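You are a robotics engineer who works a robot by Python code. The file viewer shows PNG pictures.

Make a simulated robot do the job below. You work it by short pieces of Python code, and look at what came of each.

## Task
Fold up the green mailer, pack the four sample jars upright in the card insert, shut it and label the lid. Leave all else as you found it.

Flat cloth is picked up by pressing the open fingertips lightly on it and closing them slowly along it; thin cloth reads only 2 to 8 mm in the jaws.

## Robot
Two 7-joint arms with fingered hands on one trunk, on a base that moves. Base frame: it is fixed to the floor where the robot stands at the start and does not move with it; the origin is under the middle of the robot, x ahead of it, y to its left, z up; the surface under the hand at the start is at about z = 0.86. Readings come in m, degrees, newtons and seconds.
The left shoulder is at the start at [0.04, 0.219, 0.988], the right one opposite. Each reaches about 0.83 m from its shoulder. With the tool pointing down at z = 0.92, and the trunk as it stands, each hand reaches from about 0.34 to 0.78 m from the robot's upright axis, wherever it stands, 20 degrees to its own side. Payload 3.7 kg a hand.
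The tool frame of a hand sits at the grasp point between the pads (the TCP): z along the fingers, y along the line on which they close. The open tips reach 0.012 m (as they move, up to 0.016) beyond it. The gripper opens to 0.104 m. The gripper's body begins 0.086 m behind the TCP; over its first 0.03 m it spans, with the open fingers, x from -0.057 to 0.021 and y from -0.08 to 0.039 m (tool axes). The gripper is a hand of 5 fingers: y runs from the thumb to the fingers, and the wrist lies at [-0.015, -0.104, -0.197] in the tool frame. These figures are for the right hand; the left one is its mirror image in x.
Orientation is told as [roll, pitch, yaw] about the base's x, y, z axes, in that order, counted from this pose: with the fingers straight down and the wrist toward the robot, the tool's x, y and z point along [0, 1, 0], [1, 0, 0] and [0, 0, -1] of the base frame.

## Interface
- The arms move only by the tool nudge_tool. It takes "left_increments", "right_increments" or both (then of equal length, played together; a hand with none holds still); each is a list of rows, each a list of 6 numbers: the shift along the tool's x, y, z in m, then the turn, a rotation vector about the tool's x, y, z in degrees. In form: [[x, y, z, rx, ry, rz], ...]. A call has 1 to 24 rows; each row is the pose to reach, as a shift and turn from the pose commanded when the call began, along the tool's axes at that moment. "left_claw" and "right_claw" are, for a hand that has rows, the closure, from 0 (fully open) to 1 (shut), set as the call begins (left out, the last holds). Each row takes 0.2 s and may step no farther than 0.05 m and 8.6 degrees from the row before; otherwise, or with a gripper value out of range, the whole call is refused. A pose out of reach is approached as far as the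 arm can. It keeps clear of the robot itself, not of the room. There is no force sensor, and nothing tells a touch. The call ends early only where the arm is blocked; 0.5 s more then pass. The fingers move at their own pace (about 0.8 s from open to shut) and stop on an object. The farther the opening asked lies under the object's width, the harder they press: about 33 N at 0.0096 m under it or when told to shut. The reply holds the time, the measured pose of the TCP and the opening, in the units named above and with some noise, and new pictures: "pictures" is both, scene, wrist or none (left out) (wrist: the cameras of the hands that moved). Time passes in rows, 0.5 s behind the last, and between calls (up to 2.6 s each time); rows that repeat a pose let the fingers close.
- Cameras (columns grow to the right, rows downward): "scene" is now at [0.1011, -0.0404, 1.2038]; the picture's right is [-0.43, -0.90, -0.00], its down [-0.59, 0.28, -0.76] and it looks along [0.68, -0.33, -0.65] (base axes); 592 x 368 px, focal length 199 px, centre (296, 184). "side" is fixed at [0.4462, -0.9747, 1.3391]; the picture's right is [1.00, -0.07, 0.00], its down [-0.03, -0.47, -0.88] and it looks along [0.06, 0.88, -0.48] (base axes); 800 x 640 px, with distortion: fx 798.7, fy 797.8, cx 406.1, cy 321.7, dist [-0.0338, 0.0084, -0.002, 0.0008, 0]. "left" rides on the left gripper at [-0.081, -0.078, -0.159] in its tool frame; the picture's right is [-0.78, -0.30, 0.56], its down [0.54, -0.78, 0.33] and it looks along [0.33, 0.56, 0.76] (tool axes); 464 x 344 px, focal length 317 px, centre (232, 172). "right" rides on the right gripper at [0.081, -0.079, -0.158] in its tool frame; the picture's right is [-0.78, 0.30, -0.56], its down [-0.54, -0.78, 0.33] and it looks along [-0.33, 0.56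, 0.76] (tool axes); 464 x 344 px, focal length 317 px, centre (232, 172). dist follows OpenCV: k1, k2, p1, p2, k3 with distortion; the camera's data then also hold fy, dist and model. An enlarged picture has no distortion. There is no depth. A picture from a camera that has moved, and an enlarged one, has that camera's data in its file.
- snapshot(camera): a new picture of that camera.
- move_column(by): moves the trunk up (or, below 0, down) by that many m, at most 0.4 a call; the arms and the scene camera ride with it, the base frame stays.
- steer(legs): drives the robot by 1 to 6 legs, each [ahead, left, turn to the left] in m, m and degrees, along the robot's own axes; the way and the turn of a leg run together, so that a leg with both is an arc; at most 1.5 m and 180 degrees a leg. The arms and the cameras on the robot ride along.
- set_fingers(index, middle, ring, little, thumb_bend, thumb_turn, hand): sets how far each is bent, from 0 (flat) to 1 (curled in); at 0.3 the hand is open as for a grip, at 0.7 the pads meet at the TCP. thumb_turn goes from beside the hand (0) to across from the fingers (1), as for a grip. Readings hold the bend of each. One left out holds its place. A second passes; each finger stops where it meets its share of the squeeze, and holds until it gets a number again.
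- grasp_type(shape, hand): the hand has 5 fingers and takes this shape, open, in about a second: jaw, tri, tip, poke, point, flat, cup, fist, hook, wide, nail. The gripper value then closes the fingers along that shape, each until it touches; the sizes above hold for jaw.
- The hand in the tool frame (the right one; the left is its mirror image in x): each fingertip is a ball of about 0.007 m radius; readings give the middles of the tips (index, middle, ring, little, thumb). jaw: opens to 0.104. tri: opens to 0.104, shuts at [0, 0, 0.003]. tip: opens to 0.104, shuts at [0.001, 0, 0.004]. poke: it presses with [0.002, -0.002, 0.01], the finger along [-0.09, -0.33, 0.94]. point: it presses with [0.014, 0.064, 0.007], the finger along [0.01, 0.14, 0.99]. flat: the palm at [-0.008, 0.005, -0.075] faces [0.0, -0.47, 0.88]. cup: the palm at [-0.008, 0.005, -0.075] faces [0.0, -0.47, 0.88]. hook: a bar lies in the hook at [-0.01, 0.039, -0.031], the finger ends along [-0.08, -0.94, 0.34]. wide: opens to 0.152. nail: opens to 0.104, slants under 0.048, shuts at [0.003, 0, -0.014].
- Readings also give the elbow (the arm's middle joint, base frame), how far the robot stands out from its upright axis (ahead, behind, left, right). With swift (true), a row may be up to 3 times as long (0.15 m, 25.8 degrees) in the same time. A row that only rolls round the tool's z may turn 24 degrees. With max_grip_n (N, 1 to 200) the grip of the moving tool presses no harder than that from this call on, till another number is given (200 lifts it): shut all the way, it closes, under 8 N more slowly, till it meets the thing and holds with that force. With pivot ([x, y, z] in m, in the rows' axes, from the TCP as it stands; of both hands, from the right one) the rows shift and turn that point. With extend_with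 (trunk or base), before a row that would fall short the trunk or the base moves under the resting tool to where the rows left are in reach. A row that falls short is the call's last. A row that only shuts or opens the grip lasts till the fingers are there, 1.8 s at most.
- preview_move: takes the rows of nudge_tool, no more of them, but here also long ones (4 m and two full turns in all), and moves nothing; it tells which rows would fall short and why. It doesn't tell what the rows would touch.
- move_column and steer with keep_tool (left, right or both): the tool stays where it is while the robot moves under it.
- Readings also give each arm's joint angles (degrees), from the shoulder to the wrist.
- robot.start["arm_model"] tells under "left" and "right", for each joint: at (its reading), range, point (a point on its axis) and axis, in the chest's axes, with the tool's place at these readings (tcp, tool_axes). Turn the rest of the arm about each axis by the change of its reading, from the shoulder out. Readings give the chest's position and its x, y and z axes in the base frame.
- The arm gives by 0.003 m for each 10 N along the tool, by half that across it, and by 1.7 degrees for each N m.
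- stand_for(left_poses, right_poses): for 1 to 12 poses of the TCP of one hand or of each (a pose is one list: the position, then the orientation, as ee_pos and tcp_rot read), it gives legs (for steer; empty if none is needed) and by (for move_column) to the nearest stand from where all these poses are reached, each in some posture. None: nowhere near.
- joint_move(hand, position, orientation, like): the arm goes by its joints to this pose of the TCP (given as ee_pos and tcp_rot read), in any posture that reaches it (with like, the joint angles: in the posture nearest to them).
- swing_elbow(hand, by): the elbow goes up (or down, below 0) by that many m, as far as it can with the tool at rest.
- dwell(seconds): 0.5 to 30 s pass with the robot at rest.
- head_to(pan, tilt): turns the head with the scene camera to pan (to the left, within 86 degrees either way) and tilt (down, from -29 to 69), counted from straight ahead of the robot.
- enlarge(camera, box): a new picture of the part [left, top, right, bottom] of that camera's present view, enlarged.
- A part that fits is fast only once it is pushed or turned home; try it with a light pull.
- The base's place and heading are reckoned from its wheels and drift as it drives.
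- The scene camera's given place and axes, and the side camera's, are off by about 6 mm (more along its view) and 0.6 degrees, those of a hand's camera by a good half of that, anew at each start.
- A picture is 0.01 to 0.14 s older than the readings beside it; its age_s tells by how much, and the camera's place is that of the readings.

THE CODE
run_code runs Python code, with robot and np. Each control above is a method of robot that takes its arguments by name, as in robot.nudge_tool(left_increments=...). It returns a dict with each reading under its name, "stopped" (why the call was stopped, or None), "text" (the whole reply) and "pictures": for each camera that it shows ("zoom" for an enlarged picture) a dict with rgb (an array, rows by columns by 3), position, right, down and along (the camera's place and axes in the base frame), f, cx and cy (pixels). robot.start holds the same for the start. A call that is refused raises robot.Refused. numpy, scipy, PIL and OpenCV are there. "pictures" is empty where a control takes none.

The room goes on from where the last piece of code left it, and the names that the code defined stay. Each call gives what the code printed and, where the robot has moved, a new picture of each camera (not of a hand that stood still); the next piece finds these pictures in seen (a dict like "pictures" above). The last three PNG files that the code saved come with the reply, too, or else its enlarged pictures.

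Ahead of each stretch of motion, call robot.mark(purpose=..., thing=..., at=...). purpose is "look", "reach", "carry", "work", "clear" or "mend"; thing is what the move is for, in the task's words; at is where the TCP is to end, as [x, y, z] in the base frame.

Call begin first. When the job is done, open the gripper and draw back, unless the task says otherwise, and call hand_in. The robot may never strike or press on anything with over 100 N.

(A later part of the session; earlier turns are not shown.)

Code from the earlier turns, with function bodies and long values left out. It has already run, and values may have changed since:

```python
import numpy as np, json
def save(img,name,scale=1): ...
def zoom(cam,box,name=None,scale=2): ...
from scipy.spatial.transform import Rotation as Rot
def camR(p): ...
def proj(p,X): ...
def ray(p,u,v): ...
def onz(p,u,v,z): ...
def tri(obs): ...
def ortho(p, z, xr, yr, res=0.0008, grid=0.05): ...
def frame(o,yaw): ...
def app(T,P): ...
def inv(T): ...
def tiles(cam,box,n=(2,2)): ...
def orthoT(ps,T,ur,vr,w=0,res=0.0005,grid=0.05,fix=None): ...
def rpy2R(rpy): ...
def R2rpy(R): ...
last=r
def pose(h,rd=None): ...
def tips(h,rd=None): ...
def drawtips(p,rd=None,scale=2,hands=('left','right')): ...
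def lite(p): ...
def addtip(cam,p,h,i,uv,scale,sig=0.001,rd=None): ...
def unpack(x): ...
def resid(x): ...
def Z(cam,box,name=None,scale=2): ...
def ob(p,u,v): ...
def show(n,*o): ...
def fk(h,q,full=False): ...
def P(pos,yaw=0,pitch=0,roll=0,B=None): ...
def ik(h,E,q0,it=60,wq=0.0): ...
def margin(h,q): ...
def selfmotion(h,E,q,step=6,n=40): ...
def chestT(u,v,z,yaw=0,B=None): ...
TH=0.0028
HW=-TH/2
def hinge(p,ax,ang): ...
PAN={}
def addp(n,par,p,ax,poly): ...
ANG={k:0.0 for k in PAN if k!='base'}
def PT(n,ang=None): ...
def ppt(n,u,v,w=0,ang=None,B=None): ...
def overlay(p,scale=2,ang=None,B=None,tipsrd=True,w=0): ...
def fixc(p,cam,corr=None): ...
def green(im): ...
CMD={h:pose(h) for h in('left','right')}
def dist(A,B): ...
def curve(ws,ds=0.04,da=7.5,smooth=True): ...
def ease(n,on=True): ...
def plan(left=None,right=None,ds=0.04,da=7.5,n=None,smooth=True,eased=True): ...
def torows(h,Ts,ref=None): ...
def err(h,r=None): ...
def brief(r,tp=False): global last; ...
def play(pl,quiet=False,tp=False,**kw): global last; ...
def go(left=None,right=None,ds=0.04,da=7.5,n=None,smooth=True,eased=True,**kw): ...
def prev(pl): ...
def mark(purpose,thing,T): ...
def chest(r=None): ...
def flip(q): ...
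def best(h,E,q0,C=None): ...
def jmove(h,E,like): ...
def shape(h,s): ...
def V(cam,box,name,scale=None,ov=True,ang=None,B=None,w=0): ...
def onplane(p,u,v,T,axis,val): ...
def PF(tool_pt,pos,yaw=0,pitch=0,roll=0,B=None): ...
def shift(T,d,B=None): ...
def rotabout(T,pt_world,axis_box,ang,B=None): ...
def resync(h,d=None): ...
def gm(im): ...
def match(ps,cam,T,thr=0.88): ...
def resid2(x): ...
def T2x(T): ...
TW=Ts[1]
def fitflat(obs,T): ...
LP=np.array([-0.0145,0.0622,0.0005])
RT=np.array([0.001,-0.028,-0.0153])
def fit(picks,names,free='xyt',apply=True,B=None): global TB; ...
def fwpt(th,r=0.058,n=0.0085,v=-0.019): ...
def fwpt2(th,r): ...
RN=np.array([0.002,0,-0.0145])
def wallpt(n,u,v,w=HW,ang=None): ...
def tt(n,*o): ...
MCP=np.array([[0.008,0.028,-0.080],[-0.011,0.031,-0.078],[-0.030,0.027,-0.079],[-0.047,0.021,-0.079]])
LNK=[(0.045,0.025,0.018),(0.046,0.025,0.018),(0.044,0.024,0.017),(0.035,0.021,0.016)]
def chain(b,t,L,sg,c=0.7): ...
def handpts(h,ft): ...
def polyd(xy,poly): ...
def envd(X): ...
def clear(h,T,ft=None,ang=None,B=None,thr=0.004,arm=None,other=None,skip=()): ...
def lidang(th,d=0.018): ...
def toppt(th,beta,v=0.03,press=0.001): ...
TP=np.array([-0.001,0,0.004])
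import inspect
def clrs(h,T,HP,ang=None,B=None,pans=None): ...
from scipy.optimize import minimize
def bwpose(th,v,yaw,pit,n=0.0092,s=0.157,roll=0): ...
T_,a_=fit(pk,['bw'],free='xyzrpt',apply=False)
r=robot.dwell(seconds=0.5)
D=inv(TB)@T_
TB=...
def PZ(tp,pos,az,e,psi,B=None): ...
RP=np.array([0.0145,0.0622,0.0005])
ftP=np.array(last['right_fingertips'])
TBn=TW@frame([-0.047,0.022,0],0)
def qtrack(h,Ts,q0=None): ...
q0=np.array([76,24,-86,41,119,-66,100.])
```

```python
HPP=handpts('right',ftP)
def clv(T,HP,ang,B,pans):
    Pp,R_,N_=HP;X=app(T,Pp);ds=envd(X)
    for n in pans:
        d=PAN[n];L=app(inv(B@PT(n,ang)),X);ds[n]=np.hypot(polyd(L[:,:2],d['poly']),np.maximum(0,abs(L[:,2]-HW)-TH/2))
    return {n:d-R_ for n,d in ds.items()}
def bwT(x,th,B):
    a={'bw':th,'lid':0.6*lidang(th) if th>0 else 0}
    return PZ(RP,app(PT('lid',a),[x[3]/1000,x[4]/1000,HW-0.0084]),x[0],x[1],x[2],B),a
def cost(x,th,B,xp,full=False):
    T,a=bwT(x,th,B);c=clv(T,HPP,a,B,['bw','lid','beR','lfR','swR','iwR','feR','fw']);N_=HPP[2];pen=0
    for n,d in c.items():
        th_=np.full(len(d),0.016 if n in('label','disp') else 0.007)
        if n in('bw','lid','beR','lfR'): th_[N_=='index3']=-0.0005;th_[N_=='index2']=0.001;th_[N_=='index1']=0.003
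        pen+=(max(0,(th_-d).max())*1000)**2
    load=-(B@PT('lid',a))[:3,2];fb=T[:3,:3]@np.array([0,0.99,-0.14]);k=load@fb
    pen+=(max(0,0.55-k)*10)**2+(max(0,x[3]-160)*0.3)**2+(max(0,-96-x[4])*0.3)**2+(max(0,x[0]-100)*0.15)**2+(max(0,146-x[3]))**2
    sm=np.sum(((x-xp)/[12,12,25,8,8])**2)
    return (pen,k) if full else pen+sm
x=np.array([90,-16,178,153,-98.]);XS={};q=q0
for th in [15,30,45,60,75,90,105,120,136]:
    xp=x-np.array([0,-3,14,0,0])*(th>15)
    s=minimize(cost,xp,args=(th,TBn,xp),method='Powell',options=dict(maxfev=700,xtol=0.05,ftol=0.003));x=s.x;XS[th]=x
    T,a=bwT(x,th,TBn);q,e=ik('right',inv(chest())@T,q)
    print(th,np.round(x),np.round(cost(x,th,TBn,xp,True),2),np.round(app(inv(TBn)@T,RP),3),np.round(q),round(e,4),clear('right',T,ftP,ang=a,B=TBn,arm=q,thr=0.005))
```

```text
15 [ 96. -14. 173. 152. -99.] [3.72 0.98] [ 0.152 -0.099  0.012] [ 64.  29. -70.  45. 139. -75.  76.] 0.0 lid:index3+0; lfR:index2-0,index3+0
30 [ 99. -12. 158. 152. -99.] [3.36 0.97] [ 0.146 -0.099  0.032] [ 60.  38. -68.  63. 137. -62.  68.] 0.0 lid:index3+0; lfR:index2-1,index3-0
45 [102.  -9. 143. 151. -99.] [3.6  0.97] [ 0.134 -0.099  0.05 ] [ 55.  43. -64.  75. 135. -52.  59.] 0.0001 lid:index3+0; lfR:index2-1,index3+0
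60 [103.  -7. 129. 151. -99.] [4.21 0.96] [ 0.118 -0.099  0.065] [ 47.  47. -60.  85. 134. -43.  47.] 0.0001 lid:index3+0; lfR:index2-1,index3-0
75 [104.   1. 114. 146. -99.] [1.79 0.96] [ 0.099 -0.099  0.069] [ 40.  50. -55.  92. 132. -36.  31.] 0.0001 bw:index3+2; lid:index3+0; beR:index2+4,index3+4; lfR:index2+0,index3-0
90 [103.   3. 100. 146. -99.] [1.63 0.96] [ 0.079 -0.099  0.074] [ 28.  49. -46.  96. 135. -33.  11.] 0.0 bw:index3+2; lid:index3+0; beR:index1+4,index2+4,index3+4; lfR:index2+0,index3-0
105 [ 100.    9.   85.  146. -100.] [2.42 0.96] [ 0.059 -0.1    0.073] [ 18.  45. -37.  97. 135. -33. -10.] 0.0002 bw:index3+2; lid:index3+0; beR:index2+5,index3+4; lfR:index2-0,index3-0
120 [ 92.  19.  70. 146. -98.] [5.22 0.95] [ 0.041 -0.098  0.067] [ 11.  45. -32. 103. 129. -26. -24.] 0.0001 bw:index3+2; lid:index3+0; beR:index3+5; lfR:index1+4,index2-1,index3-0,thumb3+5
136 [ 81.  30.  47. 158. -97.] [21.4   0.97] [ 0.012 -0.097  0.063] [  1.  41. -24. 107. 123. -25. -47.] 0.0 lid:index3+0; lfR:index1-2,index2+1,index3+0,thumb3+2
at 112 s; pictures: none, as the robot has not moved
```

```python
def ftTip(c,h='right'):
    y=(0.104*(1-c)+0.015)/2;f=np.array([[0.0003,y,0.005],[-0.009,-0.0029,-0.0561],[-0.025,-0.005,-0.063],[-0.0375,-0.007,-0.068],[0,-y,0.003]])
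    if h=='left': f[:,0]*=-1
    return f
ftP=ftTip(0.45);RP=ftP[0];HPP=handpts('right',ftP)
print(np.round(chain(MCP[0],RP,LNK[0],1),4))
def cost(x,th,B,xp,full=False):
    T,a=bwT(x,th,B);c=clv(T,HPP,a,B,['bw','lid','beR','lfR','swR','iwR','feR','fw','base']);N_=HPP[2];pen=0
    for n,d in c.items():
        th_=np.full(len(d),0.016 if n in('label','disp') else 0.007)
        if n in('bw','lid','beR','lfR'): th_[N_=='index3']=-0.0005;th_[N_=='index2']=0.002;th_[N_=='index1']=0.003
        pen+=(max(0,(th_-d).max())*1000)**2
    load=-(B@PT('lid',a))[:3,2];fb=T[:3,:3]@np.array([0,1,0]);k=load@fb
    pen+=(max(0,0.55-k)*10)**2+(max(0,x[3]-157)*0.3)**2+(max(0,-92-x[4])*0.3)**2+(max(0,x[0]-97)*0.15)**2+(max(0,148-x[3]))**2
    sm=np.sum(((x-xp)/[12,12,25,8,8])**2)
    return (pen,k) if full else pen+sm
x=np.array([92,2,176,152,-96.]);XS={};q=q0
for th in [20,30,45,60,75,90,105,120,136]:
    xp=x-np.array([0,-3,14,0,0])*(th>20)
    s=minimize(cost,xp,args=(th,TBn,xp),method='Powell',options=dict(maxfev=700,xtol=0.05,ftol=0.003));x=s.x;XS[th]=x
    T,a=bwT(x,th,TBn);q,e=ik('right',inv(chest())@T,q)
    print(th,np.round(x),np.round(cost(x,th,TBn,xp,True),2),np.round(app(inv(TBn)@T,RP),3),np.round(q),round(e,4),clear('right',T,ftP,ang=a,B=TBn,arm=q,thr=0.005))
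```

```text
[[ 0.008   0.028  -0.08  ]
 [ 0.0041  0.0421 -0.0373]
 [ 0.0019  0.0412 -0.0123]
 [ 0.0003  0.0361  0.005 ]]
20 [ 92.  11. 184. 148. -94.] [1.12 0.89] [ 0.147 -0.094  0.017] [ 76.  26. -84.  50. 123. -71. 104.] 0.0001 bw:index3+4; lid:index3+0; lfR:index2+1,index3+1
30 [ 93.  13. 168. 147. -94.] [2.22 0.92] [ 0.142 -0.094  0.03 ] [ 76.  34. -85.  68. 116. -58. 101.] 0.0002 bw:index3+3; lid:index3-0; lfR:index1+3,index2+1,index3+1
45 [ 90.  13. 151. 148. -95.] [1.92 0.93] [ 0.131 -0.095  0.047] [ 75.  44. -87.  86. 105. -41. 104.] 0.0 bw:index3+4; lid:index3+0; lfR:index1+4,index2+1,index3+0
60 [ 84.   9. 142. 148. -95.] [1.14 0.87] [ 0.117 -0.095  0.061] [ 75.  50. -91.  99.  91. -27. 116.] 0.0001 bw:index3+4; lid:index3+0; lfR:index2+1,index3+0
75 [ 81.   5. 130. 148. -94.] [0.88 0.84] [ 0.099 -0.094  0.071] [ 67.  54. -87. 108.  59. -17. 136.] 0.0001 bw:index3+4; lid:index3-0; lfR:index2+1,index3+1
90 [ 81.  -1. 122. 148. -93.] [0.81 0.77] [ 0.079 -0.093  0.076] [ 48.  56. -72. 112.  35. -12. 146.] 0.0001 bw:index2+5,index3+4; lid:index3-0; beR:index2+5; lfR:index2+1,index3+1
105 [ 80.  -1. 102. 148. -93.] [0.84 0.82] [ 0.059 -0.093  0.075] [ 21.  49. -48. 112.   6.  -5. 142.] 0.0001 bw:index3+4; lid:index3+0; lfR:index2+1,index3+1
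120 [ 76.   1.  87. 148. -97.] [3.81 0.79] [ 0.039 -0.097  0.069] [  4.  39. -33. 113. -10.  -0. 132.] 0.0 bw:index3+4; lid:index3+0; lfR:index2+1,index3+0
136 [ 93.  11.  78. 148. -99.] [5.75 0.72] [ 0.021 -0.099  0.057] [ 20.  52. -49. 104. -11.  18. 133.] 0.0 bw:index3+4; lid:index3+0; lfR:index3+0
at 112 s; pictures: none, as the robot has not moved
```

```python
cost0=cost
def cost(x,th,B,xp,full=False):
    c=cost0(x,th,B,xp,full)
    return c if full else c+((x[0]-95)/5)**2+(max(0,10+th*0.12-x[1])/5)**2
x=np.array([92,10,180,150,-95.]);XS={};q=q0
for th in [20,30,45,60,75,90,105,120,136]:
    xp=x-np.array([0,-1,14,0,0])*(th>20)
    s=minimize(cost,xp,args=(th,TBn,xp),method='Powell',options=dict(maxfev=700,xtol=0.05,ftol=0.003));x=s.x;XS[th]=x
    T,a=bwT(x,th,TBn);q,e=ik('right',inv(chest())@T,q)
    print(th,np.round(x),np.round(cost(x,th,TBn,xp,True),2),np.round(app(inv(TBn)@T,RP),3),np.round(q),round(e,4),clear('right',T,ftP,ang=a,B=TBn,arm=q,thr=0.005))
```

```text
20 [ 91.  10. 180. 150. -95.] [1.62 0.91] [ 0.148 -0.095  0.018] [ 75.  28. -84.  54. 122. -67. 103.] 0.0 lid:index3+0; lfR:index1+5,index2+1,index3+0
30 [ 92.  12. 170. 148. -95.] [1.46 0.91] [ 0.142 -0.095  0.03 ] [ 76.  34. -85.  68. 117. -58. 103.] 0.0001 bw:index3+4; lid:index3-0; lfR:index1+4,index2+1,index3+0
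45 [ 90.  13. 150. 148. -96.] [2.17 0.93] [ 0.131 -0.096  0.047] [ 75.  44. -87.  87. 105. -41. 103.] 0.0 bw:index3+4; lid:index3+0; lfR:index1+4,index2+1,index3+0
60 [ 88.  15. 128. 148. -97.] [3.41 0.96] [ 0.117 -0.097  0.061] [ 74.  51. -91. 100.  83. -24. 107.] 0.0001 bw:index3+4; lid:index3+0; lfR:index1+3,index2+1,index3-0
75 [ 90.  16. 111. 148. -99.] [6.08 0.98] [ 0.099 -0.099  0.071] [ 71.  55. -93. 104.  77. -10.  95.] 0.0002 bw:index3+4; lid:index3+0; lfR:index2+4,index3-0
90 [  88.   15.   98.  148. -100.] [6.75 0.96] [ 0.079 -0.1    0.075] [ 50.  57. -74. 109.  51.  -7. 101.] 0.0001 bw:index3+4; lid:index3+1; lfR:index2+4,index3-0
105 [  93.   16.   96.  148. -101.] [9.07 0.88] [ 0.059 -0.101  0.075] [  70.   60. -100.  109.   58.    5.   98.] 0.0002 bw:index3+4; lid:index3+1; lfR:index3+0
120 [  93.   17.   86.  148. -101.] [8.87 0.82] [ 0.039 -0.101  0.069] [ 59.  61. -92. 109.  54.  10.  87.] 0.0001 bw:index3+4; lid:index3+1; lfR:index3+0
136 [  92.   20.   74.  148. -102.] [11.    0.76] [ 0.021 -0.102  0.057] [ 52.  61. -89. 108.  49.  18.  76.] 0.0 bw:index3+4; lid:index3+2; lfR:index3+0
at 112 s; pictures: none, as the robot has not moved
```

```python
RP=np.array([0.0145,0.0622,0.0005]);ftP=np.array(last['right_fingertips']);ftP[0]=RP;HPP=handpts('right',ftP)
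pinch=app(inv(TB),tips('left')[[0,4]].mean(0));print('pinch in box',np.round(pinch,4))
HA=np.array([0,0.615,0.788])  # hand axis in the tool frame
def PH(tp,pos,az,e,psi,B=None):
    """pose by the hand's own axis: azimuth, downward slope, roll (0 palm down, + = turning clockwise seen from the wrist)"""
    T=P(pos,az,52-e,0,B);T[:3,:3]=T[:3,:3]@Rot.from_rotvec(HA*np.radians(psi)).as_matrix();T[:3,3]-=T[:3,:3]@np.asarray(tp,float);return T
def toPH(T,B=None):
    R=(inv(TB if B is None else B)@T)[:3,:3];a=R@HA;az=np.degrees(np.arctan2(a[1],a[0]));e=-np.degrees(np.arcsin(a[2]))
    R1=P([0,0,0],az,52-e,0,np.eye(4))[:3,:3];return np.round([az,e,np.degrees(Rot.from_matrix(R1.T@R).as_rotvec()@HA)],1)
print(toPH(CMD['right'],TBn),np.round(app(inv(TBn)@CMD['right'],RP),3))
for th,x in [(15,[96,-14,173]),(45,[102,-9,143]),(75,[104,1,114]),(90,[103,3,100]),(105,[100,9,85]),(120,[92,19,70]),(136,[81,30,47])]: print(th,toPH(PZ(RP,[0,0,0],*x,TBn),TBn))
lift=0.10
GL=PF(TP,[pinch[0]+0.020,pinch[1],pinch[2]+lift],-4,2,0,TBn)
Lw=[PF(TP,[pinch[0]+0.004,pinch[1]-0.002,pinch[2]+0.035],-2,6,0,TBn),GL]
Rw=[PH(RP,[0.150,-0.135,0.05],80,48,8,TBn),PH(RP,[0.135,-0.145,0.105],80,40,50,TBn),PH(RP,[0.135,-0.15,0.115],84,32,110,TBn),PH(RP,[0.143,-0.15,0.085],89,25,172,TBn)]
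pl=plan(right=Rw,da=8.2);N=len(pl['right']);cv_=curve([CMD['left']]+Lw)[0]
pl['left']=[cv_(0.5-0.5*np.cos(np.pi*np.clip((i+1-N*0.45)/(N*0.5),0,1))) for i in range(N)]
for i,(T,(q,e)) in enumerate(zip(pl['right'],qtrack('right',pl['right']))):
    h_=app(inv(TBn)@pl['left'][i],TP)[2]-pinch[2];B=TBn@frame([0.003*h_/0.1,0,h_],0)@hinge([-0.0717,0,0],(0,1,0),np.degrees(np.arcsin(max(h_,0)/0.41)))
    print(i,np.round(app(inv(TBn)@T,RP),3),round(h_,3),np.round(q),clear('right',T,ftP,B=B,arm=q,thr=0.012))
prev(pl)
```

```text
pinch in box [-0.0914 -0.0307  0.0474]
[79.2 52.   0. ] [ 0.161 -0.126 -0.012]
15 [ 91.3  23.7 172.5]
45 [ 78.6  21.2 140.3]
75 [ 68.4  15.3 108.7]
90 [65.2  8.5 96. ]
105 [62.1  4.  80.5]
120 [56.6  3.3 62.8]
136 [54.2  1.8 39.3]
0 [ 0.157 -0.129  0.009] -0.003 [ 78.  27. -85.  45. 119. -66. -70.] table:index3+5; lfR:index3+6
1 [ 0.15  -0.135  0.048] -0.003 [ 80.  32. -84.  51. 121. -68. -63.] 
2 [ 0.146 -0.136  0.066] -0.003 [ 81.  34. -84.  54. 123. -68. -55.] 
3 [ 0.142 -0.137  0.079] -0.003 [ 81.  36. -84.  57. 125. -68. -47.] 
4 [ 0.138 -0.139  0.089] -0.003 [ 81.  39. -84.  59. 127. -67. -39.] 
5 [ 0.135 -0.141  0.097] -0.003 [ 81.  41. -85.  62. 128. -66. -32.] 
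6 [ 0.135 -0.144  0.103] -0.003 [ 81.  43. -85.  64. 130. -65. -24.] 
7 [ 0.136 -0.146  0.108] -0.003 [ 81.  43. -85.  64. 132. -65. -18.] 
8 [ 0.136 -0.148  0.112] -0.003 [ 81.  44. -86.  64. 134. -66. -11.] 
9 [ 0.137 -0.148  0.115] -0.003 [ 82.  44. -87.  64. 136. -66.  -4.] 
10 [ 0.137 -0.148  0.118] -0.003 [ 82.  45. -87.  65. 138. -66.   3.] 
11 [ 0.136 -0.148  0.119] 0.002 [ 82.  45. -88.  66. 140. -66.  10.] 
12 [ 0.136 -0.149  0.119] 0.01 [ 82.  46. -89.  67. 142. -65.  17.] 
13 [ 0.135 -0.149  0.117] 0.021 [ 82.  47. -89.  68. 144. -64.  23.] 
14 [ 0.135 -0.15   0.113] 0.033 [ 81.  47. -90.  68. 146. -64.  30.] 
15 [ 0.134 -0.151  0.108] 0.047 [ 81.  47. -91.  68. 148. -64.  36.] 
16 [ 0.134 -0.151  0.104] 0.061 [ 82.  47. -93.  67. 150. -65.  43.] 
17 [ 0.135 -0.151  0.099] 0.074 [ 82.  46. -94.  66. 152. -66.  49.] 
18 [ 0.136 -0.151  0.095] 0.085 [ 82.  45. -95.  65. 154. -66.  56.] 
19 [ 0.138 -0.151  0.091] 0.094 [ 82.  45. -96.  63. 156. -67.  62.] 
20 [ 0.14  -0.151  0.088] 0.099 [ 82.  44. -96.  62. 158. -67.  68.] 
21 [ 0.142 -0.15   0.086] 0.1 [ 82.  43. -97.  60. 160. -68.  73.] 
22 [ 0.143 -0.15   0.085] 0.1 [ 82.  43. -97.  60. 161. -68.  76.] 
23 rows; every row is in reach
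left fingertips at the last pose, as now bent (base frame): [[0.232, -0.293, 1.011], [0.232, -0.28, 1.073], [0.237, -0.264, 1.08], [0.24, -0.252, 1.085], [0.222, -0.287, 1.011]]
right fingertips at the last pose, as now bent (base frame): [[0.399, -0.489, 0.907], [0.351, -0.53, 0.998], [0.336, -0.531, 0.997], [0.323, -0.533, 0.996], [0.392, -0.502, 0.973]]
at 112 s; pictures: scene, side
```

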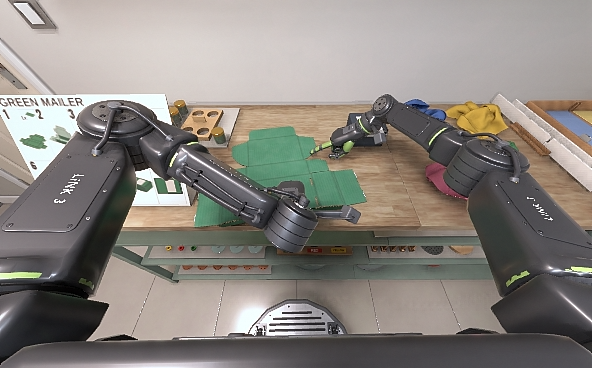

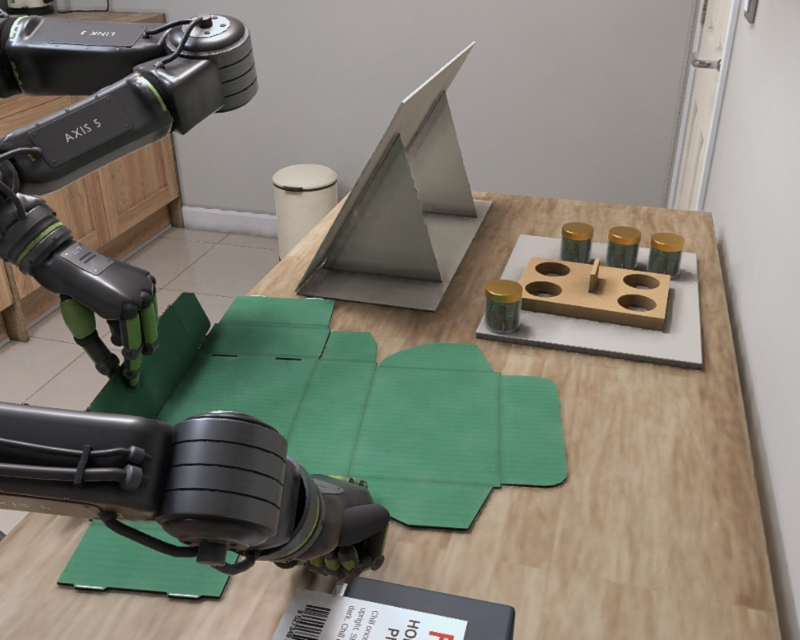

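```python
mark('mend','green mailer',Rw[-1])
play({'right':pl['right'][:3]},quiet=True)
r=play({h:pl[h][3:] for h in pl},right_claw=0.0,tp=True)
p2=V('side',[50,180,650,640],'b.png',ov='t')
```

```text
t=118.2 stop=None chest z 1.171
 left [-0.0753 -0.0332  0.1515] rpy [  0.2  -1.9 -13. ] err(mm,deg) [-1.7 -1.7  0.1] [ 0.2  0.1 -0.2] gap 0.0002 tip q [102.  19. -92. 128.  62. -95. 105.] elb [-0.07  0.28  0.37]
    bend [0.7, 1.0, 1.0, 1.0, 0.68, 1.0] tips(tool) [[-0.0025, 0.0021, 0.0031], [0.009, -0.0029, -0.0581], [0.025, -0.0037, -0.0656], [0.0375, -0.0064, -0.0713], [-0.0007, -0.0101, 0.0026]]
    tips(box) [[-0.0738, -0.0361, 0.1485], [-0.0781, -0.0235, 0.2095], [-0.0755, -0.0077, 0.217], [-0.0755, 0.0051, 0.2227], [-0.0853, -0.0316, 0.1486]]
 right [ 0.0975 -0.191   0.1418] rpy [150.5  75.1  55.2] err(mm,deg) [ 1.1  3.9 -1.4] [0.3 0.  0.3] gap 0.0000 point q [ 71.  42. -76.  60. 144. -71.  84.] elb [-0.24 -0.43  0.23]
    bend [0.29, 1.0, 1.0, 1.0, 0.98, 0.87] tips(tool) [[0.0142, 0.0627, -0.0006], [-0.01, -0.0073, -0.0577], [-0.0249, -0.0094, -0.0615], [-0.0368, -0.0096, -0.0661], [0.0174, 0.0302, -0.0273]]
    tips(box) [[0.1206, -0.1798, 0.0829], [0.0822, -0.2475, 0.1347], [0.0669, -0.2501, 0.134], [0.0548, -0.2533, 0.1316], [0.117, -0.213, 0.1087]]
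at 118 s; pictures: scene, right, left, side, b.png
```

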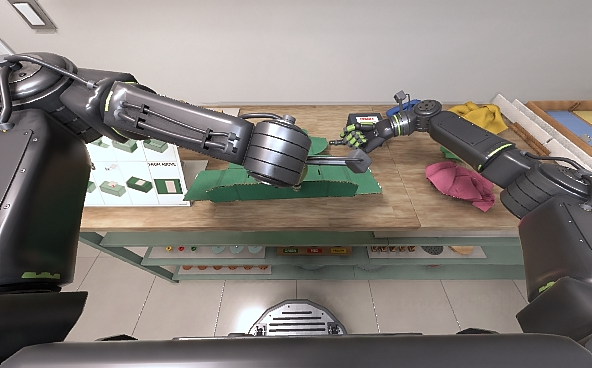

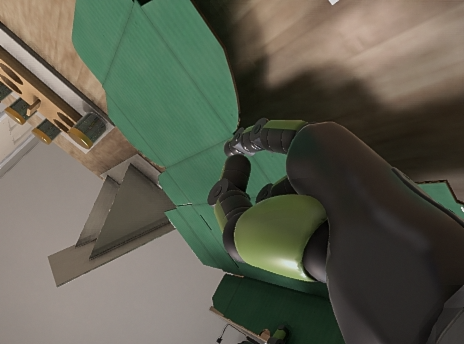

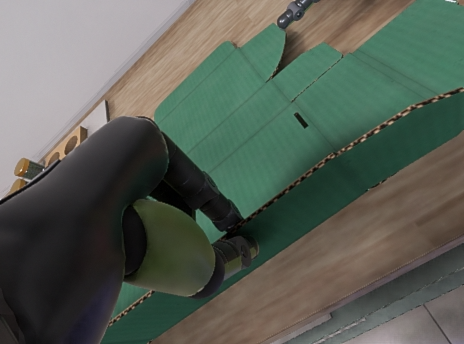

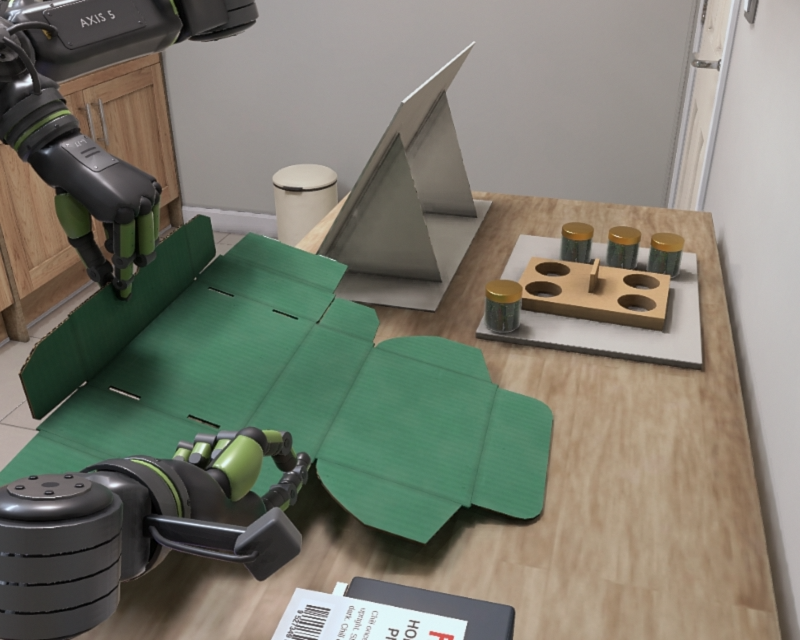

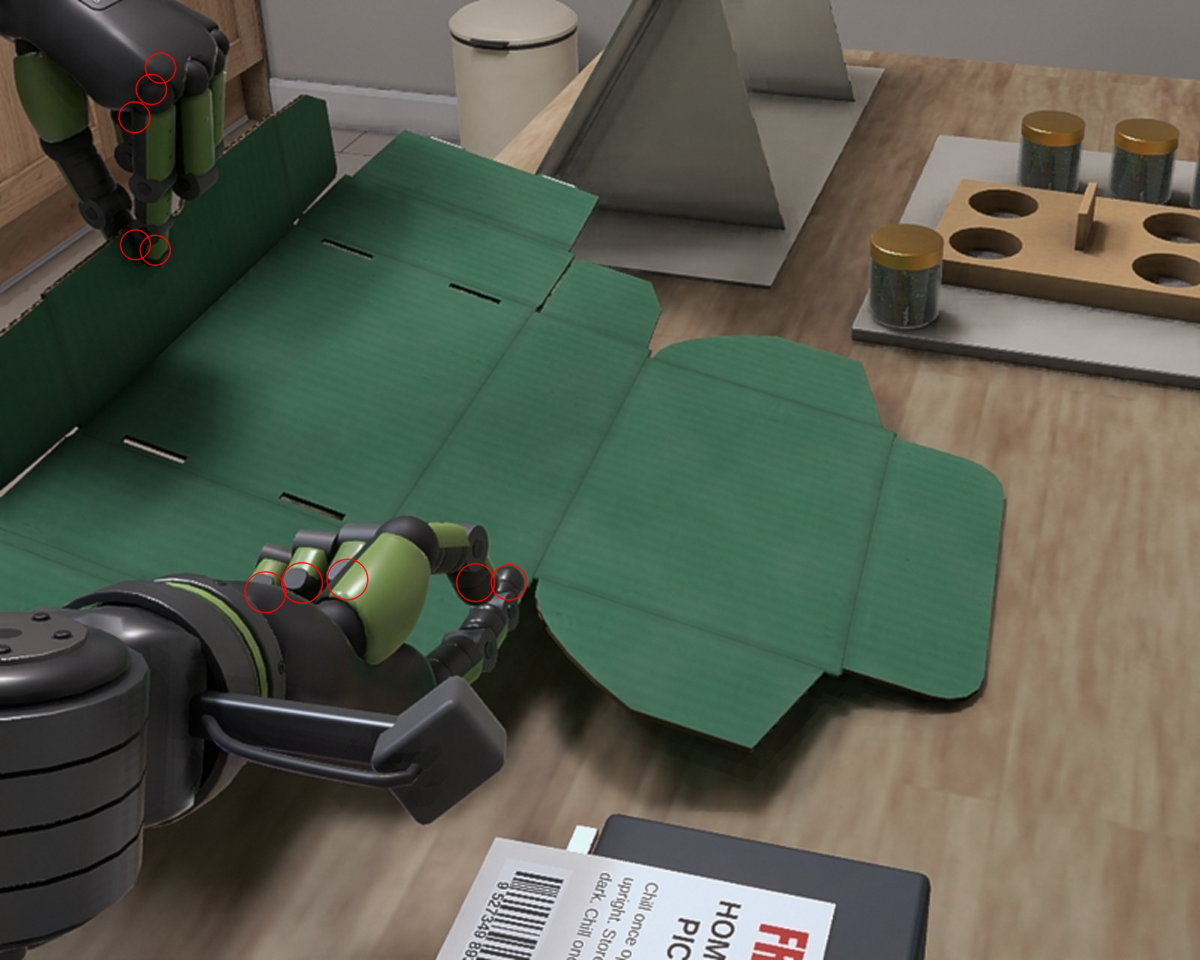

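```python
D=np.eye(4);D[:3,:3]=Rot.from_euler('y',14,degrees=True).as_matrix();D[:3,3]=[0.0,0,0.085];B0=TBn@D
pk=[(p2,312,506,'base',0.038,-0.1021,0),(p2,154,450,'base',-0.038,-0.1021,0),(p2,475,293,'base',0.038,0.1021,0),(p2,347,249,'base',-0.038,0.1021,0),
(p2,538,310,'base',0.0735,0.1065,0),(p2,823,672,'lid',0.2729,-0.0971,0),(p2,752,746,'lfR',0.2523,-0.1561,0),(p2,633,707,'lfR',0.2022,-0.1561,0),
(p2,841,675,'lid',0.2796,-0.0971,0),(p2,896,433,'lid',0.2796,0.0971,0),(p2,404,131,'iwL',-0.0659,0.2493,0),(p2,599,197,'iwL',0.0659,0.2493,0),(p2,537,578,'lid',0.1424,-0.0971,0),(p2,77,428,'base',-0.0735,-0.1065,0)]
p4=V('left',[150,0,464,230],'c.png',ov=False)
TL,aL=fit(pk,['bw','lid'],free='xyzrpt',apply=False,B=B0)
aL={**aL,'fw':70}
save(overlay(p2,1.5,aL,TL),'b.png');save(overlay(p4,2.5,aL,TL),'c.png')
p3=V('right',[120,40,360,280],'a.png',ov=True,ang=aL,B=TL)
print(np.round(inv(TBn)@TL,4))
for n,u,v in [('beR',0.1379,-0.1051),('beR',0.1345,-0.1484),('lfR',0.1574,-0.1245),('lfR',0.1773,-0.1404),('lid',0.151,-0.097),('tuck',0.3416,0),('base',-0.0717,0)]:
    print(n,u,v,np.round(app(inv(TBn),ppt(n,u,v,-0.0028,aL,TL)),4))
```

```text
base {'x': np.float64(-0.005), 'y': np.float64(0.0007), 'z': np.float64(-0.0095), 'r': np.float64(-0.2278), 'p': np.float64(0.7595), 't': np.float64(1.7146)} in TW [-0.0541  0.0227  1.7729] {'bw': 1.3, 'lid': 0.9} res mm [ 0.4  0.3  0.  -0.2  0.3 -0.4  0.2 -0.7  0.2 -0.3  0.6 -1.  -0.3  2.3 -0.2  2.2 -0.7 -0.2 -0.5 -0.5 -0.   0.6 -0.1  0.9  0.9 -0.6 -0.8  0.2]
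[[ 0.9666 -0.03    0.2546 -0.0071]
 [ 0.0299  0.9995  0.0044  0.0007]
 [-0.2547  0.0034  0.967   0.077 ]
 [ 0.      0.      0.      1.    ]]
beR 0.1379 -0.1051 [ 0.129  -0.1002  0.0403]
beR 0.1345 -0.1484 [ 0.127  -0.1436  0.0409]
lfR 0.1574 -0.1245 [ 0.1487 -0.1191  0.036 ]
lfR 0.1773 -0.1404 [ 0.1685 -0.1343  0.0316]
lid 0.151 -0.097 [ 0.1416 -0.0918  0.0374]
tuck 0.3416 0 [ 0.3247  0.0109 -0.0035]
base -0.0717 0 [-0.0771 -0.0015  0.0925]
at 118 s; pictures: b.png, c.png, a.png
```

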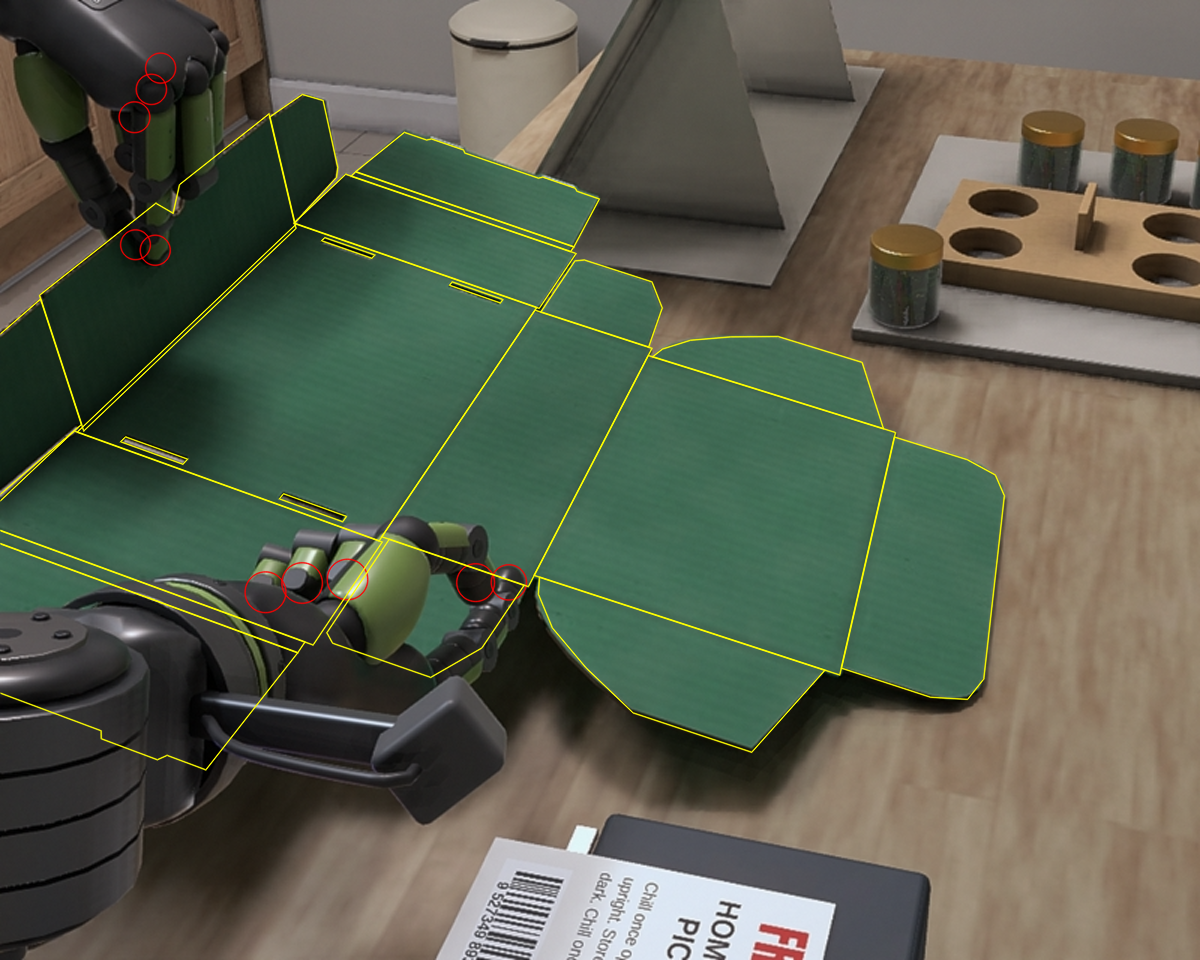

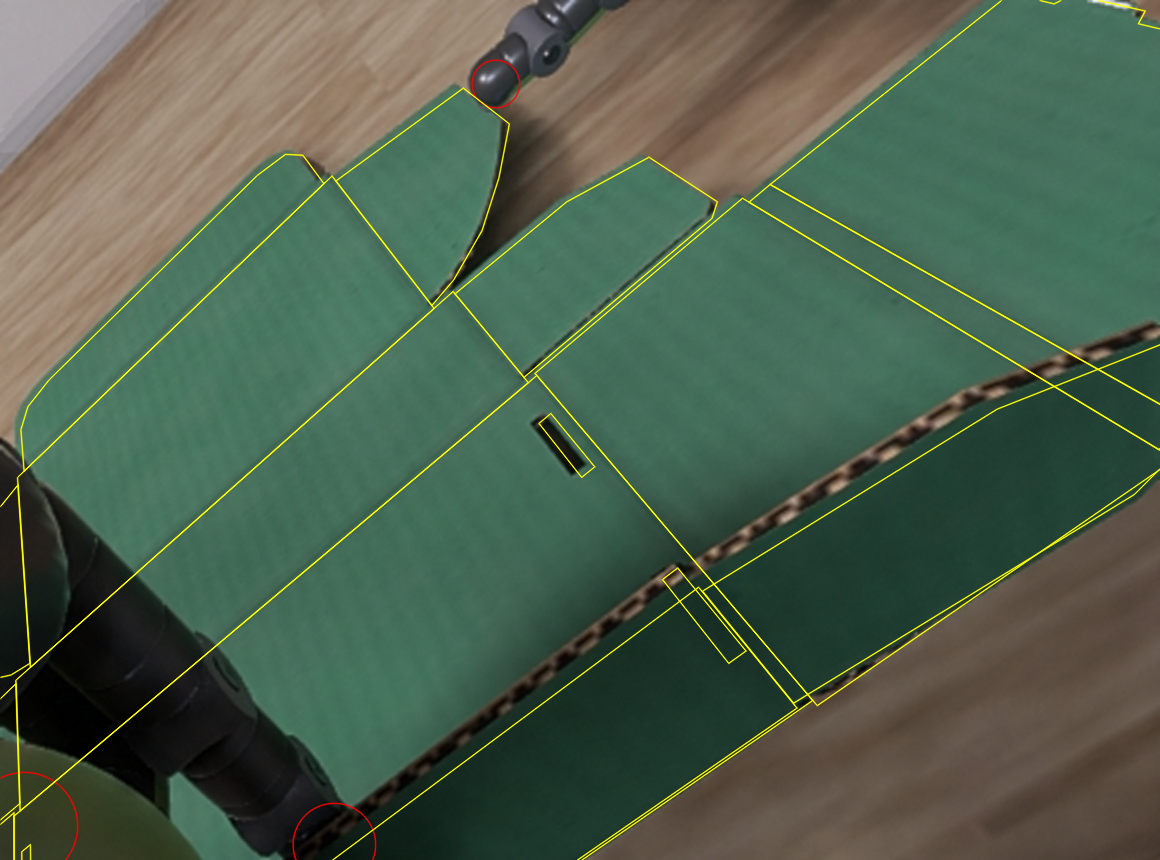

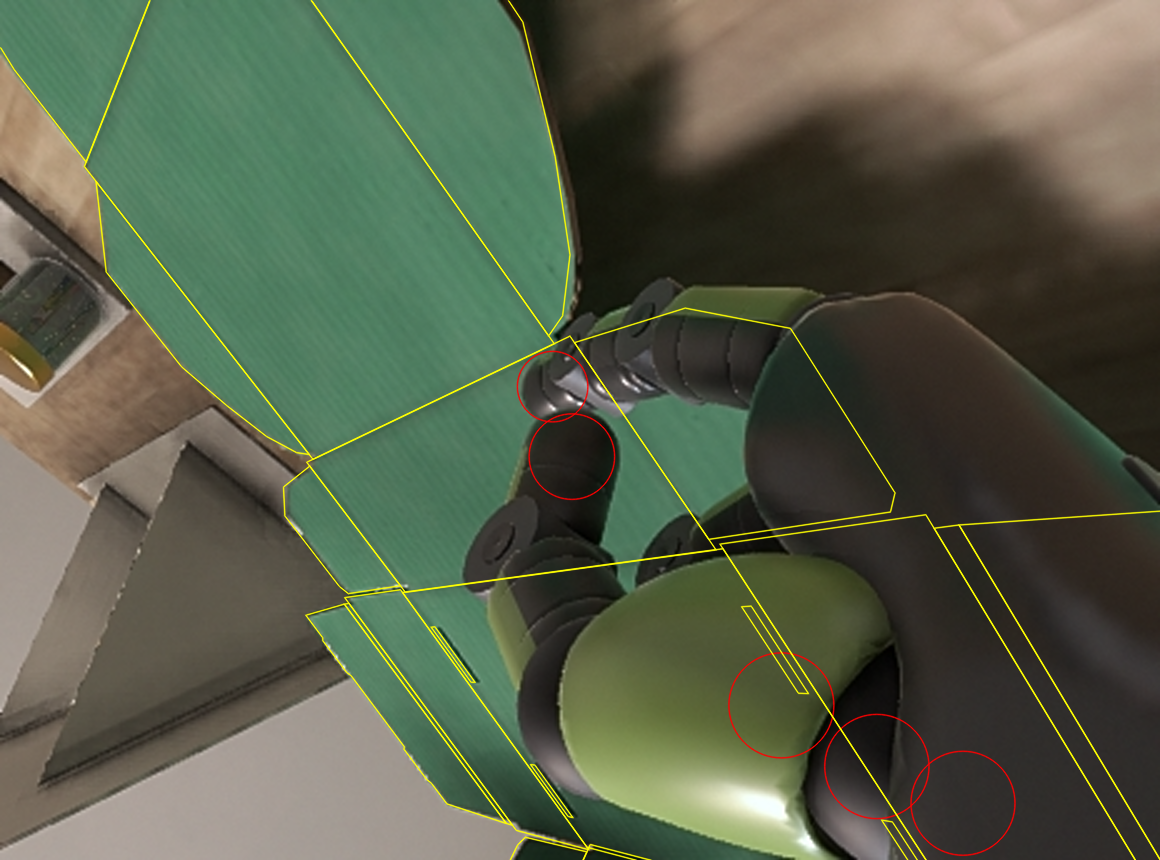

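```python
TBn=TW@frame([-0.056,0.0225,0],1.8)
ftP=np.array(last['right_fingertips']);RP=ftP[0].copy();HPP=handpts('right',ftP)
c0=app(inv(TBn),ppt('lid',0.152,-0.097,-0.0028-0.007,aL,TL));print(np.round(c0,4), np.round(app(inv(TBn),ppt('base',-0.0717,0,-0.0028,aL,TL)),4))
for az,e,psi in [(91,24,173),(91,24,180),(95,22,180),(88,22,180),(91,20,180),(91,20,188)]:
    T=PH(RP,c0,az,e,psi,TBn);print(az,e,psi,clear('right',T,ftP,ang=aL,B=TL,thr=0.008))
    B=TBn@hinge([-0.0717,0,-0.0028],(0,1,0),-np.degrees(np.arcsin((c0[2]+0.0098)/0.2237)))
    print('     lowered',clear('right',T,ftP,B=B,thr=0.008))
    print('     bw bent',clear('right',T,ftP,B=TBn,ang={'bw':29},thr=0.008))
```

```text
[ 0.1471 -0.0969  0.0304] [-0.0682  0.0002  0.0925]
91 24 173 bw:index3+7; lid:index3-0; beR:index1+8,middle1-7,middle2+6,palm+1,ring1-9,ring2+5,little1-9,little2-1; iwR:palm+7; lfR:index1+8,index2+1,index3+0
     lowered bw:index3+5; lid:index3-0; beR:index1+6,index2+7,index3+7,middle1+2,palm+5,ring1+4; lfR:index2+1,index3-0,thumb3+8
     bw bent lid:index3+0; lfR:index1+8,index2+1,index3+0,thumb3+3
91 24 180 bw:index3+7; lid:index3-0; beR:index1+6,middle1-6,palm-1,ring1-7,little1-5,little2+6; swR:little1+7,palm+5; stR:palm+5; iwR:palm+4; lfR:index2+1,index3+0
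     lowered bw:index2+7,index3+5; lid:index3-0; beR:index1+4,index2+6,index3+6,middle1+3,palm+5,ring1+8; lfR:index2+1,index3-0,thumb3+7
     bw bent bw:index3+8; lid:index3+0; lfR:index2+0,index3+0,thumb3+2
95 22 180 bw:index3+7; lid:index3-0; beR:middle1-3,palm+3,ring1-6,little1-4,little2+5; lfR:index1+8,index2+1,index3+0
     lowered bw:index3+5; lid:index3-0; beR:index1+8,index2+7,index3+7,middle1+5,palm+7,ring1+6; lfR:index2+1,index3-0,thumb3+5
     bw bent lid:index3+0; lfR:index2+2,index3+0,thumb3-0
88 22 180 bw:index3+7; lid:index3-0; beR:index1+4,index2+8,middle1-9,middle2+8,palm-2,ring1-9,ring2+8,little1-9,little2+3; swR:little1+4,palm+0; stR:little1+7,palm-0; iwR:little1+7,palm-1; lfR:index2+2,index3+0
     lowered bw:index2+7,index3+4; lid:index3-0; beR:index1+2,index2+4,index3+6,middle1-1,palm+2,ring1+5; lfR:index2+1,index3-0,thumb3+7
     bw bent bw:index3+7; lid:index3+0; beR:index1+6,index2+7; lfR:index2+1,index3+0,thumb3+2
91 20 180 bw:index3+7; lid:index3-0; beR:index1+8,middle1-8,middle2+7,palm+0,ring1-9,ring2+6,little1-8,little2+2; swR:palm+7; stR:palm+6; iwR:palm+5; lfR:index2+2,index3+0
     lowered bw:index2+8,index3+5; lid:index3-0; beR:index1+5,index2+6,index3+6,middle1-1,palm+3,ring1+3; lfR:index2+2,index3-0,thumb3+6
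     bw bent bw:index3+8; lid:index3+0; beR:index1+8; lfR:index2+2,index3+0,thumb3-0
91 20 188 bw:index3+7; lid:index3-0; beR:index1+5,middle1-8,palm-2,ring1-7,little1-4; swR:little1+6,palm+4; stR:palm+3; iwR:palm+3; lfR:index2+2,index3+0
     lowered bw:index2+7,index3+4; lid:index3-0; beR:index1+2,index2+4,index3+6,middle1-0,palm+3,ring1+7; lfR:index2+2,index3-0,thumb3+5
     bw bent bw:index3+7; lid:index3+0; beR:index1+5,index2+6; lfR:index2+1,index3+0,thumb3-1
at 118 s; pictures: none, as the robot has not moved
```

```python
def Bslope(h):  # blank with front crease at height h, tuck on the table
    return TBn@frame([0.0035*h/0.095,0,h],0)@hinge([-0.0717,0,-0.0028],(0,1,0),np.degrees(np.arcsin(h/0.395)))
for c0,az,e,psi in [([0.153,-0.103,0.017],95,27,178),([0.155,-0.103,0.017],95,26,183),([0.156,-0.101,0.017],97,26,183),([0.156,-0.101,0.017],97,24,176),([0.158,-0.104,0.017],93,25,180)]:
    T=PH(RP,c0,az,e,psi,TBn);print(c0,az,e,psi)
    for h_ in (0.075,0.06): print('     h',h_,clear('right',T,ftP,B=Bslope(h_),thr=0.007))
    B=TBn@hinge([-0.0717,0,-0.0028],(0,1,0),-np.degrees(np.arcsin((c0[2]+0.0098)/0.227)))
    print('     lowered',clear('right',T,ftP,B=B,thr=0.007))
    print('     bw bent',clear('right',T,ftP,B=TBn,ang={'bw':18.5},thr=0.007), best('right',T,last['right_joint angles'])[1])
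```

```text
[0.153, -0.103, 0.017] 95 27 178
     h 0.075 lid:index3+6; beR:middle1+0,ring1-4,little1-1,little2+5; lfR:index2+4,index3+5
     h 0.06 lid:index3+1; beR:middle1+5,ring1+3,little1+6; lfR:index2-1,index3-1
     lowered lid:index3+2; lfR:index2-0,index3-0
     bw bent lid:index3+2; lfR:index2-0,index3-0,thumb3+6 33.47213566594915
[0.155, -0.103, 0.017] 95 26 183
     h 0.075 lid:index3+6; beR:middle1+2,ring1-2,little1+1; lfR:index2+4,index3+5,thumb3+6
     h 0.06 lid:index3+1; beR:middle1+6,ring1+5; lfR:index2-2,index3-1
     lowered lid:index3+2; lfR:index2-0,index3+0
     bw bent lid:index3+3; lfR:index2+0,index3+1,thumb3+4 32.702902639494454
[0.156, -0.101, 0.017] 97 26 183
     h 0.075 lid:index3+5; beR:middle1+4,ring1-2,little1+2; lfR:index2+4,index3+4,thumb3+5
     h 0.06 lid:index3-0; beR:ring1+5; lfR:index1+6,index2-2,index3-2
     lowered lid:index3+1; lfR:index1+7,index2-0,index3+0
     bw bent lid:index3+2; lfR:index1+6,index2+1,index3+1,thumb3+4 28.839514593427154
[0.156, -0.101, 0.017] 97 24 176
     h 0.075 lid:index3+5; beR:middle1+1,middle2+5,ring1-7,ring2+5,little1-4,little2+1; lfR:index1+7,index2+4,index3+4,thumb3+5
     h 0.06 lid:index3-0; beR:middle1+6,ring1-0,little1+3; lfR:index1+5,index2-2,index3-2
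     lowered lid:index3+1; beR:ring1+7; lfR:index1+6,index2+1,index3+0,thumb3+6
     bw bent lid:index3+2; lfR:index1+7,index2+2,index3+1,thumb3+3 26.811914374704997
[0.158, -0.104, 0.017] 93 25 180
     h 0.075 lid:index3+6; beR:middle1+2,ring1-4,little1-2,little2+5; lfR:index2+4,index3+4,thumb3+6
     h 0.06 lid:index3+2; beR:middle1+6,ring1+2,little1+6; lfR:index2-2,index3-2
     lowered lid:index3+3; lfR:index2+1,index3+0
     bw bent lid:index3+4; lfR:index2+2,index3+2,thumb3+3 32.93911015283341
at 118 s; pictures: none, as the robot has not moved
```

```python
TB=TBn.copy()
resync('right',err('right')[0]*0.8);resync('left',err('left')[0]*0.8)
pn=app(inv(TB),tips('left')[[0,4]].mean(0));TPc=np.array(last['left_fingertips'])[[0,4]].mean(0);print(np.round(pn,4),TPc)
RS=PH(RP,[0.155,-0.102,0.017],95,26,182)
ent=[PH(RP,[0.152,-0.152,0.05],90,25,176),PH(RP,[0.152,-0.145,0.024],92,26,180),PH(RP,[0.154,-0.125,0.0175],94,26,182),RS]
pr=plan(right=ent,ds=0.018)['right'];n1=len(pr)
Ld=PF(TPc,[-0.0915,pn[1],0.0485],-1,8)
Lm=PF(TPc,[pn[0]-0.006,pn[1],pn[2]-0.028],-4,3)
cv_=curve([CMD['left'],Lm,Ld],ds=0.028,da=30)[0]
ts=[0]*(n1-3)+[0.05,0.14,0.25,0.38,0.54,0.70,0.84,0.94,1.0]
pl={'left':[cv_(t) for t in ts],'right':pr+[RS]*(len(ts)-n1)}
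for Tl,T in zip(pl['left'],pl['right']):
    h_=app(inv(TB)@Tl,TPc)[2]-pn[2]+0.0953
    print(np.round(app(inv(TB)@T,RP),3),round(h_,3),clear('right',T,ftP,B=Bslope(h_),thr=0.007) if h_>0.058 else '')
prev(pl)
```

```text
[-0.0689 -0.0312  0.1485] [-0.0016 -0.004   0.0029]
[ 0.149 -0.153  0.076] 0.095 
[ 0.151 -0.152  0.06 ] 0.095 
[ 0.152 -0.152  0.044] 0.095 
[ 0.152 -0.147  0.027] 0.095 
[ 0.153 -0.136  0.02 ] 0.095 beR:middle1+5,middle2+6,ring1+5,ring2+6
[ 0.154 -0.12   0.017] 0.09 beR:middle1+1,middle2+3,ring1-2,ring2+3,little1-1,little2+0
[ 0.155 -0.108  0.017] 0.081 beR:middle1+1,middle2+6,ring1-3,little1-1,little2+4; lfR:thumb3+6
[ 0.155 -0.102  0.017] 0.07 lid:index3+4; beR:middle1+3,ring1-1,little1+2; lfR:index2+2,index3+3
[ 0.155 -0.102  0.017] 0.057 
[ 0.155 -0.102  0.017] 0.041 
[ 0.155 -0.102  0.017] 0.025 
[ 0.155 -0.102  0.017] 0.011 
[ 0.155 -0.102  0.017] 0.001 
[ 0.155 -0.102  0.017] -0.005 
14 rows; every row is in reach
left fingertips at the last pose, as now bent (base frame): [[0.213, -0.286, 0.912], [0.203, -0.271, 0.973], [0.206, -0.255, 0.98], [0.207, -0.243, 0.984], [0.202, -0.281, 0.91]]
right fingertips at the last pose, as now bent (base frame): [[0.423, -0.424, 0.88], [0.386, -0.488, 0.937], [0.37, -0.49, 0.939], [0.357, -0.492, 0.939], [0.42, -0.457, 0.907]]
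at 118 s; pictures: scene, side
```

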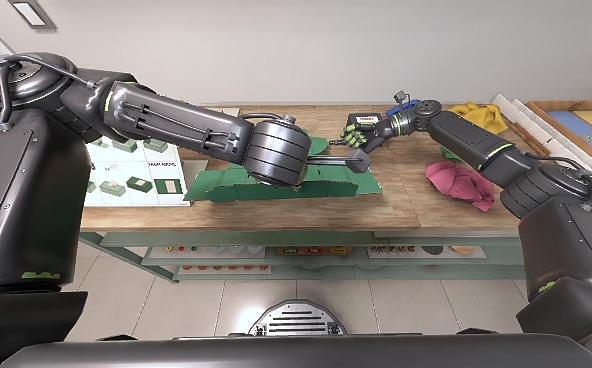

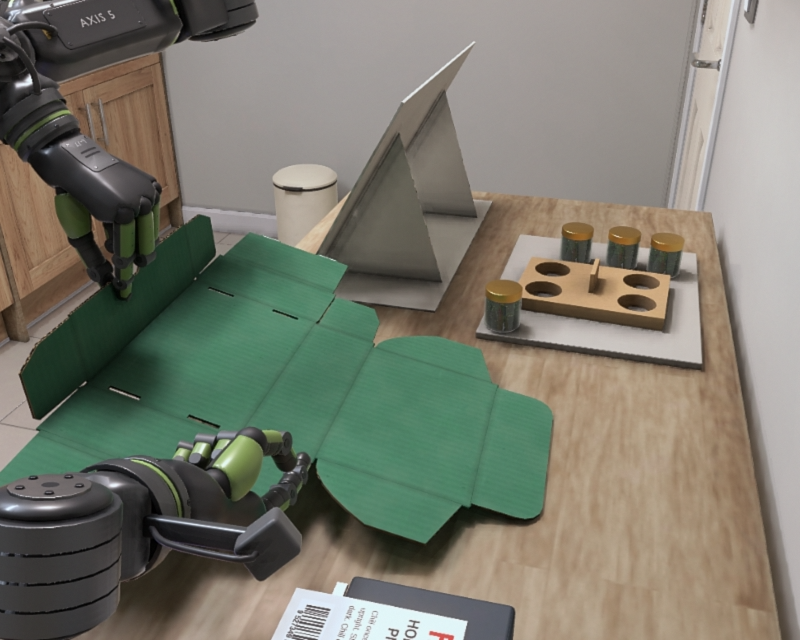

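```python
RS=PH(RP,[0.155,-0.102,0.014],95,26,183)
ent=[PH(RP,[0.153,-0.152,0.05],90,25,177),PH(RP,[0.154,-0.148,0.02],92,26,182),PH(RP,[0.155,-0.127,0.0135],94,26,183),RS]
pr=plan(right=ent,ds=0.018)['right'];n1=len(pr);print(n1)
ts=[0,0.03,0.09,0.16,0.22,0.26,0.29,0.32,0.37,0.47,0.62,0.77,0.90,0.97,1.0]
pl={'left':[cv_(t) for t in ts],'right':pr+[RS]*(len(ts)-n1)}
for Tl,T in zip(pl['left'],pl['right']):
    h_=app(inv(TB)@Tl,TPc)[2]-pn[2]+0.0953
    print(np.round(app(inv(TB)@T,RP),3),round(h_,3),clear('right',T,ftP,B=Bslope(h_),thr=0.007) if h_>0.05 else '')
```

```text
8
[ 0.149 -0.153  0.076] 0.095 
[ 0.152 -0.152  0.059] 0.092 
[ 0.154 -0.152  0.041] 0.086 
[ 0.154 -0.149  0.023] 0.079 
[ 0.155 -0.139  0.015] 0.073 
[ 0.155 -0.121  0.014] 0.069 beR:middle1+6,ring1+5; lfR:index3+6
[ 0.155 -0.108  0.014] 0.066 beR:middle1+4,ring1+1,little1+4; lfR:index2+5,index3+4
[ 0.155 -0.102  0.014] 0.063 lid:index3+4; beR:middle1+3,ring1+0,little1+4; lfR:index2+3,index3+3
[ 0.155 -0.102  0.014] 0.058 lid:index3+2; beR:middle1+5,ring1+2,little1+6; lfR:index2+1,index3+1
[ 0.155 -0.102  0.014] 0.048 
[ 0.155 -0.102  0.014] 0.033 
[ 0.155 -0.102  0.014] 0.018 
[ 0.155 -0.102  0.014] 0.005 
[ 0.155 -0.102  0.014] -0.002 
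[ 0.155 -0.102  0.014] -0.005
at 118 s; pictures: none, as the robot has not moved
```

```python
mark('reach','green mailer',RS)
r=play(pl,tp=True)
p2=V('side',[50,200,650,640],'b.png',ov='t')
p3=V('right',[140,60,340,260],'a.png',ov='t')
```

```text
t=121.6 stop=None chest z 1.171
 left [-0.0886 -0.0293  0.0518] rpy [ 0.2 -7.9 -0.8] err(mm,deg) [-0.7  0.4 -0.1] [0.2 0.1 0.2] gap 0.0002 tip q [  91.   11. -108.  132.   41. -102.  123.] elb [-0.08  0.24  0.3 ]
    bend [0.71, 1.0, 1.0, 1.0, 0.68, 1.0] tips(tool) [[-0.0023, 0.0009, 0.0025], [0.009, -0.0029, -0.0581], [0.025, -0.0037, -0.0656], [0.0375, -0.0064, -0.0713], [-0.0007, -0.0101, 0.0026]]
    tips(box) [[-0.0874, -0.0316, 0.0494], [-0.0993, -0.0203, 0.109], [-0.1009, -0.0043, 0.1163], [-0.1042, 0.0082, 0.1217], [-0.0983, -0.0298, 0.0478]]
 right [ 0.1433 -0.1178  0.0756] rpy [-166.8   77.3  106.4] err(mm,deg) [-1.2 -2.8 -0.5] [ 0.4  0.3 -0.2] gap 0.0000 point q [ 68.  26. -74.  40. 140. -80.  85.] elb [-0.14 -0.37  0.2 ]
    bend [0.29, 1.0, 1.0, 1.0, 0.98, 0.87] tips(tool) [[0.0142, 0.0627, -0.0006], [-0.01, -0.0073, -0.0577], [-0.0249, -0.0094, -0.0615], [-0.0368, -0.0096, -0.0661], [0.0174, 0.0302, -0.0273]]
    tips(box) [[0.1536, -0.1043, 0.0136], [0.1366, -0.1763, 0.0709], [0.1221, -0.1813, 0.0729], [0.1105, -0.1866, 0.0727], [0.1601, -0.137, 0.0394]]
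at 122 s; pictures: scene, right, left, side, b.png, a.png
```

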